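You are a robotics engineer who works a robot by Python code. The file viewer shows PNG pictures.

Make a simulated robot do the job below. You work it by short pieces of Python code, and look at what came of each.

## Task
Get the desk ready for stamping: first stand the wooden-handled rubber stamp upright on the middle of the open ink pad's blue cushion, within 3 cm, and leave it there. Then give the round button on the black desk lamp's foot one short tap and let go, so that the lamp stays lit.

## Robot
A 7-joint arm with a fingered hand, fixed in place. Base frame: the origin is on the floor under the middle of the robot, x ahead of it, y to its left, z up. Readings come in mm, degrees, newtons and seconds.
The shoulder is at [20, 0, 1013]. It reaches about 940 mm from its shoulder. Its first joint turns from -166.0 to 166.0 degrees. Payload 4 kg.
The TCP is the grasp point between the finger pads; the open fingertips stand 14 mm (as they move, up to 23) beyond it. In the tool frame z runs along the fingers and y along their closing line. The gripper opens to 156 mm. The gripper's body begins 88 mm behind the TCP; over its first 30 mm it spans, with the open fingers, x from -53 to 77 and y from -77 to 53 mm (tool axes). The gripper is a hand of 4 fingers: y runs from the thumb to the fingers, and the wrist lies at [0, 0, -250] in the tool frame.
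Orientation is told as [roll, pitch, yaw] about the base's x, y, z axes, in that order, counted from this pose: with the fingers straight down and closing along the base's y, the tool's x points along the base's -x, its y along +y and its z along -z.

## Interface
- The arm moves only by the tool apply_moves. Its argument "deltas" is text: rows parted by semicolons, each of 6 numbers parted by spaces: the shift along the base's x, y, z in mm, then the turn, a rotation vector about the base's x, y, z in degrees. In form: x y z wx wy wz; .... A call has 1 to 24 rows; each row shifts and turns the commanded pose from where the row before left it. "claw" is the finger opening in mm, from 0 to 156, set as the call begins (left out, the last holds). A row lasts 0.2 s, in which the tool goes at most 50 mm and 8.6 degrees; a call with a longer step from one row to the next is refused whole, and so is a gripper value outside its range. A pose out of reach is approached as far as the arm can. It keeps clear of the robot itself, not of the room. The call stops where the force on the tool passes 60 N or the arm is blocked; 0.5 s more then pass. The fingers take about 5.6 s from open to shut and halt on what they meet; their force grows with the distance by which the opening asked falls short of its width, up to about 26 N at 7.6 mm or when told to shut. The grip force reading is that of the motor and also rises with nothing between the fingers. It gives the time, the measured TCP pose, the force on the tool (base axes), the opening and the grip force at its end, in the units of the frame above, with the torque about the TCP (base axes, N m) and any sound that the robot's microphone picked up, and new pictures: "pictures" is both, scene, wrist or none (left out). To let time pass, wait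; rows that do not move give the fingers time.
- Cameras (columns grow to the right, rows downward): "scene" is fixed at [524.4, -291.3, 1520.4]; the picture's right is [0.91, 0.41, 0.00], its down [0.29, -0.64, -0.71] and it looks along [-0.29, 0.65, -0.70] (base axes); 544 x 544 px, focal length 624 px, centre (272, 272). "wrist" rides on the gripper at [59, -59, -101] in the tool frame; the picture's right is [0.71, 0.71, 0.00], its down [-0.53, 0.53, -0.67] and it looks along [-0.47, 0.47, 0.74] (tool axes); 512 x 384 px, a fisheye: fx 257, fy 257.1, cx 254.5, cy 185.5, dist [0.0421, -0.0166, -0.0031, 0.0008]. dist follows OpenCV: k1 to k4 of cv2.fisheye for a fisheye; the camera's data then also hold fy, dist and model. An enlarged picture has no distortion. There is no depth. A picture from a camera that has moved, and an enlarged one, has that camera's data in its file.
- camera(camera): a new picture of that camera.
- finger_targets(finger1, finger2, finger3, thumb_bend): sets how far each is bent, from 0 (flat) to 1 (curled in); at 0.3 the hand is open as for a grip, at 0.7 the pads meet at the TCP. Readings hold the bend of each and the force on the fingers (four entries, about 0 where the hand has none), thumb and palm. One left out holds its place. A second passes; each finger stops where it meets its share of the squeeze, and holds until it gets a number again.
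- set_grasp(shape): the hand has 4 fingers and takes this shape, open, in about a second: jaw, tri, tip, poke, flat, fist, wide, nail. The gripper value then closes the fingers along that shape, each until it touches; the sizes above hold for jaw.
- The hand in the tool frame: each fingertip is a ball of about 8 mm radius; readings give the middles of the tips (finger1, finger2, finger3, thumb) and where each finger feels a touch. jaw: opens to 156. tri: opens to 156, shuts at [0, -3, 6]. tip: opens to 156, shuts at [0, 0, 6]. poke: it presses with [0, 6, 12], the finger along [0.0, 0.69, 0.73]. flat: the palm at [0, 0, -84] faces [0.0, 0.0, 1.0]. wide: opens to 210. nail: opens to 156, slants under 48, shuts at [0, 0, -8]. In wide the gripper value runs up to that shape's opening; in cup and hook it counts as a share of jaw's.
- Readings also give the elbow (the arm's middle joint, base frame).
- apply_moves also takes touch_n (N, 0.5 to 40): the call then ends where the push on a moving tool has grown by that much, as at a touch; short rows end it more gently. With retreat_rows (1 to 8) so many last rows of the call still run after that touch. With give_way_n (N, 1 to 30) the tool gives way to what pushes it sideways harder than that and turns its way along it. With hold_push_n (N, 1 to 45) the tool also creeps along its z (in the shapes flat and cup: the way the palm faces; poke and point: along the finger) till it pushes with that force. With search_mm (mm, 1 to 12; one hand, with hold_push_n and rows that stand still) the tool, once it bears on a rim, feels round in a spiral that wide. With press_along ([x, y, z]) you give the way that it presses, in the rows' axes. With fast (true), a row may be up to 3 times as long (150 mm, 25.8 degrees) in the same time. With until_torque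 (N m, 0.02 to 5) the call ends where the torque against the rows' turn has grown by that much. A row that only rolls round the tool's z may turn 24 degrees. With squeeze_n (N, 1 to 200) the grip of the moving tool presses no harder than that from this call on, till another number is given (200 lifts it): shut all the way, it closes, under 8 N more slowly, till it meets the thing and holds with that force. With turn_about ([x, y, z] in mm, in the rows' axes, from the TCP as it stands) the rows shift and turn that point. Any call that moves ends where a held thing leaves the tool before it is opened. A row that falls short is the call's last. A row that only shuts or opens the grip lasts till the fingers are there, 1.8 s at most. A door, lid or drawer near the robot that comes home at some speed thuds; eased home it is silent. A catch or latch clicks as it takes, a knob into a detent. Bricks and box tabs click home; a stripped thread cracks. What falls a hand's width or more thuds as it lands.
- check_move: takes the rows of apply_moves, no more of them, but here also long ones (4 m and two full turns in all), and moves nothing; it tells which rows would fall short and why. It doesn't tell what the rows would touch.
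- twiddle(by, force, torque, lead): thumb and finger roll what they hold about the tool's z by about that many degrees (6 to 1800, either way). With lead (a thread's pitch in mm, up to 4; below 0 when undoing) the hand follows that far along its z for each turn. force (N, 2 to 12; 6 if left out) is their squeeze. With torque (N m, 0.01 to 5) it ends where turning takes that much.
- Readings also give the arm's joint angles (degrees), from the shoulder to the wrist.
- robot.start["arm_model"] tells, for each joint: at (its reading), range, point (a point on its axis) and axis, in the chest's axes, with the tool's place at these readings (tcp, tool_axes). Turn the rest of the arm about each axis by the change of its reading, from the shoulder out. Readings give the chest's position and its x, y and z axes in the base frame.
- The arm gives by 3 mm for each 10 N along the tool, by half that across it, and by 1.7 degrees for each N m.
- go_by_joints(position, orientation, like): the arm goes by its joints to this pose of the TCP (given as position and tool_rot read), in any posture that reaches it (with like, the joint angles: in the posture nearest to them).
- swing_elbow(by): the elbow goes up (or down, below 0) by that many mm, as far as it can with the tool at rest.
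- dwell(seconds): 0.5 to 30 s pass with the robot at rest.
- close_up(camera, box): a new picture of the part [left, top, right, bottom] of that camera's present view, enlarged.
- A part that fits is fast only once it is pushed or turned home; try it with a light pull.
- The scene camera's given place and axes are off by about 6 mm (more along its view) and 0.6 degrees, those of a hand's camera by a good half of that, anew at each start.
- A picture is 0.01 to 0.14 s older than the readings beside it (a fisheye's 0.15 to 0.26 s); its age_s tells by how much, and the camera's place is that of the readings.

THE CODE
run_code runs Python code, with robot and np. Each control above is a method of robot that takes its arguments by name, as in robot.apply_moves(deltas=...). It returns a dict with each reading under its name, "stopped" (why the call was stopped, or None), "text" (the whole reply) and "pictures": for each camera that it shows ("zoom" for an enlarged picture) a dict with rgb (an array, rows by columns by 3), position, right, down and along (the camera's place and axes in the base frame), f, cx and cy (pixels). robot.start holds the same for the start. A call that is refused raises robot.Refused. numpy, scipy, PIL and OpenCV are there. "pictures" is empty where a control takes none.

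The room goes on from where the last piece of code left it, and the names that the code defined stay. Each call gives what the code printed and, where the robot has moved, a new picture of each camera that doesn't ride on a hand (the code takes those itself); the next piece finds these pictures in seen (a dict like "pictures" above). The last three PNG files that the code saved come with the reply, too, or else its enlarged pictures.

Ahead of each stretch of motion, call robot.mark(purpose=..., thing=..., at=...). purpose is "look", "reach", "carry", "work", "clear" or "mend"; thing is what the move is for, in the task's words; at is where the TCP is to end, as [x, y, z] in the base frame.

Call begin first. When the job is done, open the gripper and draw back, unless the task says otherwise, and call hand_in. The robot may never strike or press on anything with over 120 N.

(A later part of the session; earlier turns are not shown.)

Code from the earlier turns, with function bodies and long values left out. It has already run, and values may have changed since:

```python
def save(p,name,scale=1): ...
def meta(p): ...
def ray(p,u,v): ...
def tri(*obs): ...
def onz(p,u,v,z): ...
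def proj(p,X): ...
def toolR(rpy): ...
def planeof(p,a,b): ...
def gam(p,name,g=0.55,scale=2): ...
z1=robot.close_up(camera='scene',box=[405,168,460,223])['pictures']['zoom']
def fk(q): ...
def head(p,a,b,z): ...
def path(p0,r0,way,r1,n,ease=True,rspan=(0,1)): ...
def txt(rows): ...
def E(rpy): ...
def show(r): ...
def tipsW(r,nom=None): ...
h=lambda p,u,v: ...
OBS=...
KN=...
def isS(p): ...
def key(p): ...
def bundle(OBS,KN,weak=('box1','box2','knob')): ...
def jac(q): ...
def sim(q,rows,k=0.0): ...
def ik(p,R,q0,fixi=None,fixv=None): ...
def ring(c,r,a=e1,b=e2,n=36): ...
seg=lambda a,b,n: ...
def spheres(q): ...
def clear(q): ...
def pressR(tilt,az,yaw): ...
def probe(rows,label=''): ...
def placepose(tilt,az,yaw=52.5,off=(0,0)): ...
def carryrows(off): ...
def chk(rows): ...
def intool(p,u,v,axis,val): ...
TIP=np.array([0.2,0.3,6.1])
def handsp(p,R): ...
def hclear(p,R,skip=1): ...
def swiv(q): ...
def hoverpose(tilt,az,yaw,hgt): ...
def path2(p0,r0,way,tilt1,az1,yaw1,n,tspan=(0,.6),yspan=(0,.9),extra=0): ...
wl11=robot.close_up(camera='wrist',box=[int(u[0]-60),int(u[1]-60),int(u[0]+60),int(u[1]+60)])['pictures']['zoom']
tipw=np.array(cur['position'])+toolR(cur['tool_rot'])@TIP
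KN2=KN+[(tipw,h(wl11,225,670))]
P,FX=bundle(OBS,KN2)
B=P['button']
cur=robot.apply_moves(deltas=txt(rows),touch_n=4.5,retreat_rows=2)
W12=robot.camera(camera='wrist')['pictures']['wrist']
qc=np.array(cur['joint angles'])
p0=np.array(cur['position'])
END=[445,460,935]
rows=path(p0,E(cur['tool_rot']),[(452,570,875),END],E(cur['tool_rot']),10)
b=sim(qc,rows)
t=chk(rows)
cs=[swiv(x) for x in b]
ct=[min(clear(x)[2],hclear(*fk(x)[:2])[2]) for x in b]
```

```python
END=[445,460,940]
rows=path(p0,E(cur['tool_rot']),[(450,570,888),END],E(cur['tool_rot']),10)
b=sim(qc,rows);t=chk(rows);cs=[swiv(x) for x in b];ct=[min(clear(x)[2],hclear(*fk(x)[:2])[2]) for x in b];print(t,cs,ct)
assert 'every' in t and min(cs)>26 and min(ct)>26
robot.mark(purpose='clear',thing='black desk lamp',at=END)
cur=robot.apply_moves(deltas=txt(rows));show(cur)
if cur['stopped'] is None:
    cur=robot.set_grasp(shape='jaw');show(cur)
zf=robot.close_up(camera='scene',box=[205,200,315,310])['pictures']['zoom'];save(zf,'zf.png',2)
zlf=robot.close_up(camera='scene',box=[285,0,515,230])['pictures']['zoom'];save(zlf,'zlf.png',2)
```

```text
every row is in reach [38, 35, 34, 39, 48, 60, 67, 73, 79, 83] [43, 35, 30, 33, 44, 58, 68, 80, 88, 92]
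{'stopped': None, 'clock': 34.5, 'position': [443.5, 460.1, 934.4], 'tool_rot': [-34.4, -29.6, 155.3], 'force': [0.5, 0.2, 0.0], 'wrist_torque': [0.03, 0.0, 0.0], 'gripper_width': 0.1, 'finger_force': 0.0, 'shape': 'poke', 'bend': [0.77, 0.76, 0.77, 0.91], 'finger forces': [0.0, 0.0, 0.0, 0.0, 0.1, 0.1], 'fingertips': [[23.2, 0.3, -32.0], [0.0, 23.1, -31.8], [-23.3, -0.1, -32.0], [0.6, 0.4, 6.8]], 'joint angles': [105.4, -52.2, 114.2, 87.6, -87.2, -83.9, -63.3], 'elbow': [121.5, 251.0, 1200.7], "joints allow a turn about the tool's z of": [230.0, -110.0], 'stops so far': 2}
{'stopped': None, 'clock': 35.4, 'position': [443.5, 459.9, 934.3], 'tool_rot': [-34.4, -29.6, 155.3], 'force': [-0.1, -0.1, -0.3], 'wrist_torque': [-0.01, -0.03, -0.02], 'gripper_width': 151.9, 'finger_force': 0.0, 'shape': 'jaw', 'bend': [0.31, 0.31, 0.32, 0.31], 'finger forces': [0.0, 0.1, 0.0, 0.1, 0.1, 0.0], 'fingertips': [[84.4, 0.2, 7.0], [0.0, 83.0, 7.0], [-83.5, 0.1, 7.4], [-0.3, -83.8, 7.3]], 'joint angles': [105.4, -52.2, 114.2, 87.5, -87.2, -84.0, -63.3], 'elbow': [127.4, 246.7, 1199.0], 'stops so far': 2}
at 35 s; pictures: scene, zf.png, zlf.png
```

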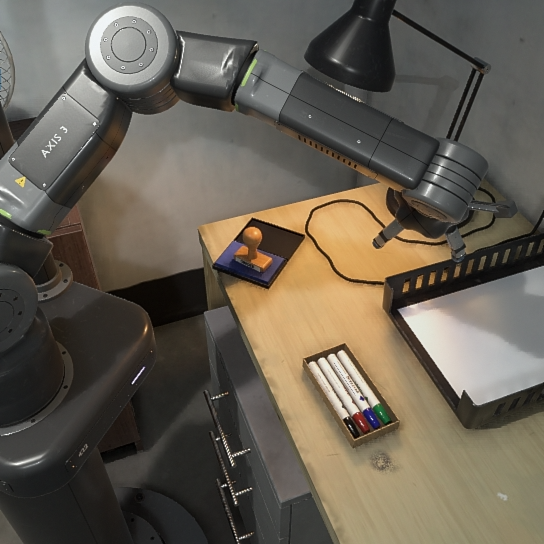

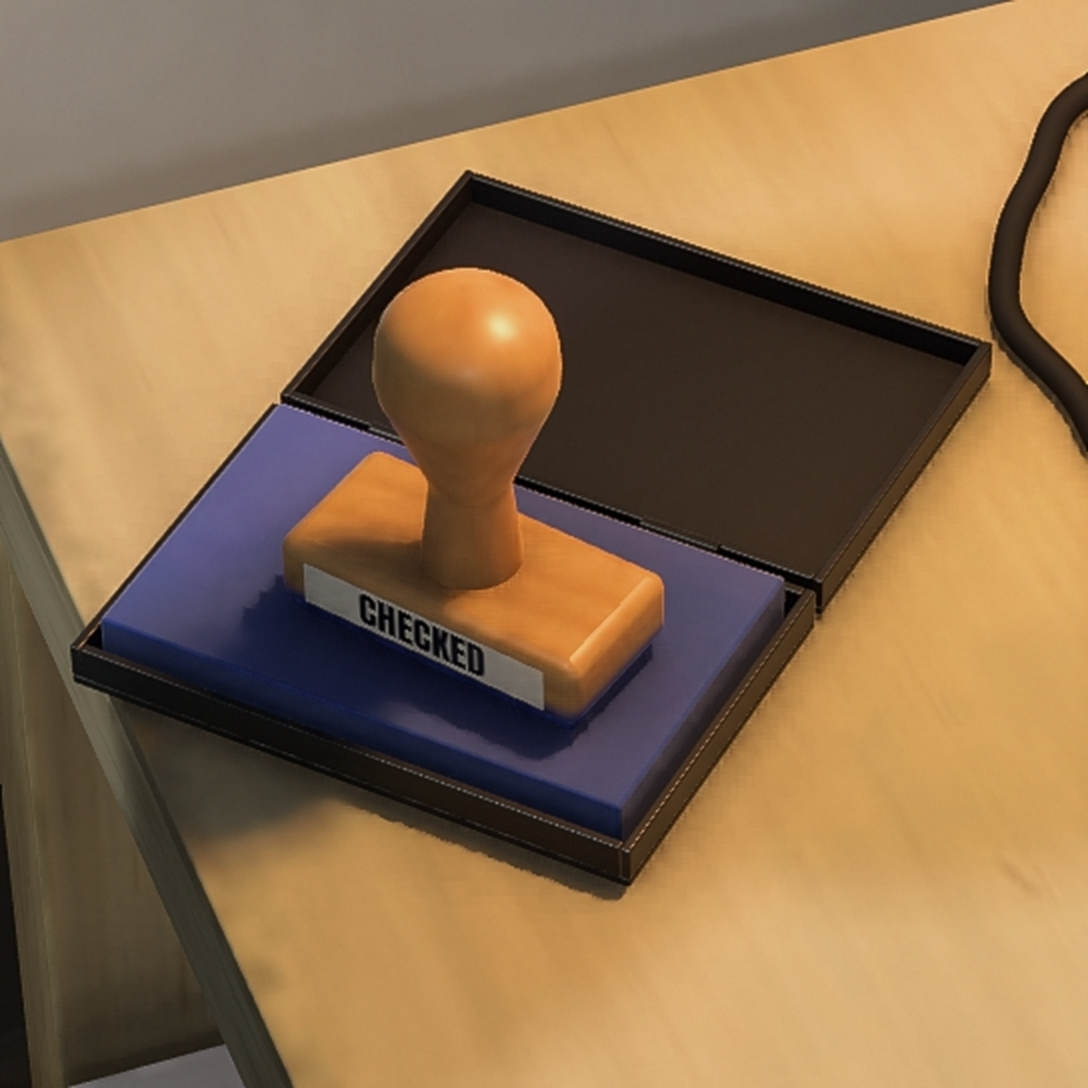

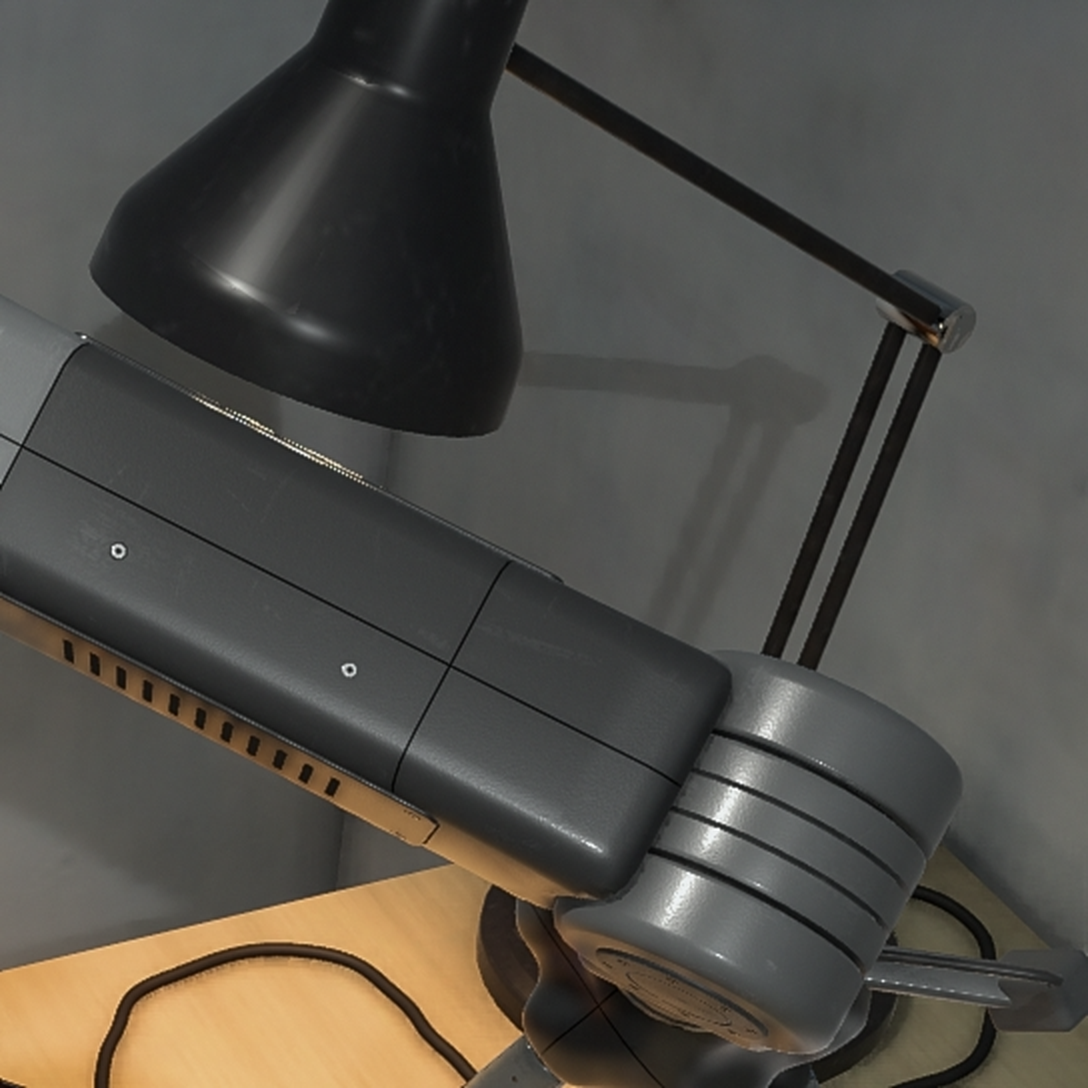

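Request:
hand_in()

```text
Handed in.
```

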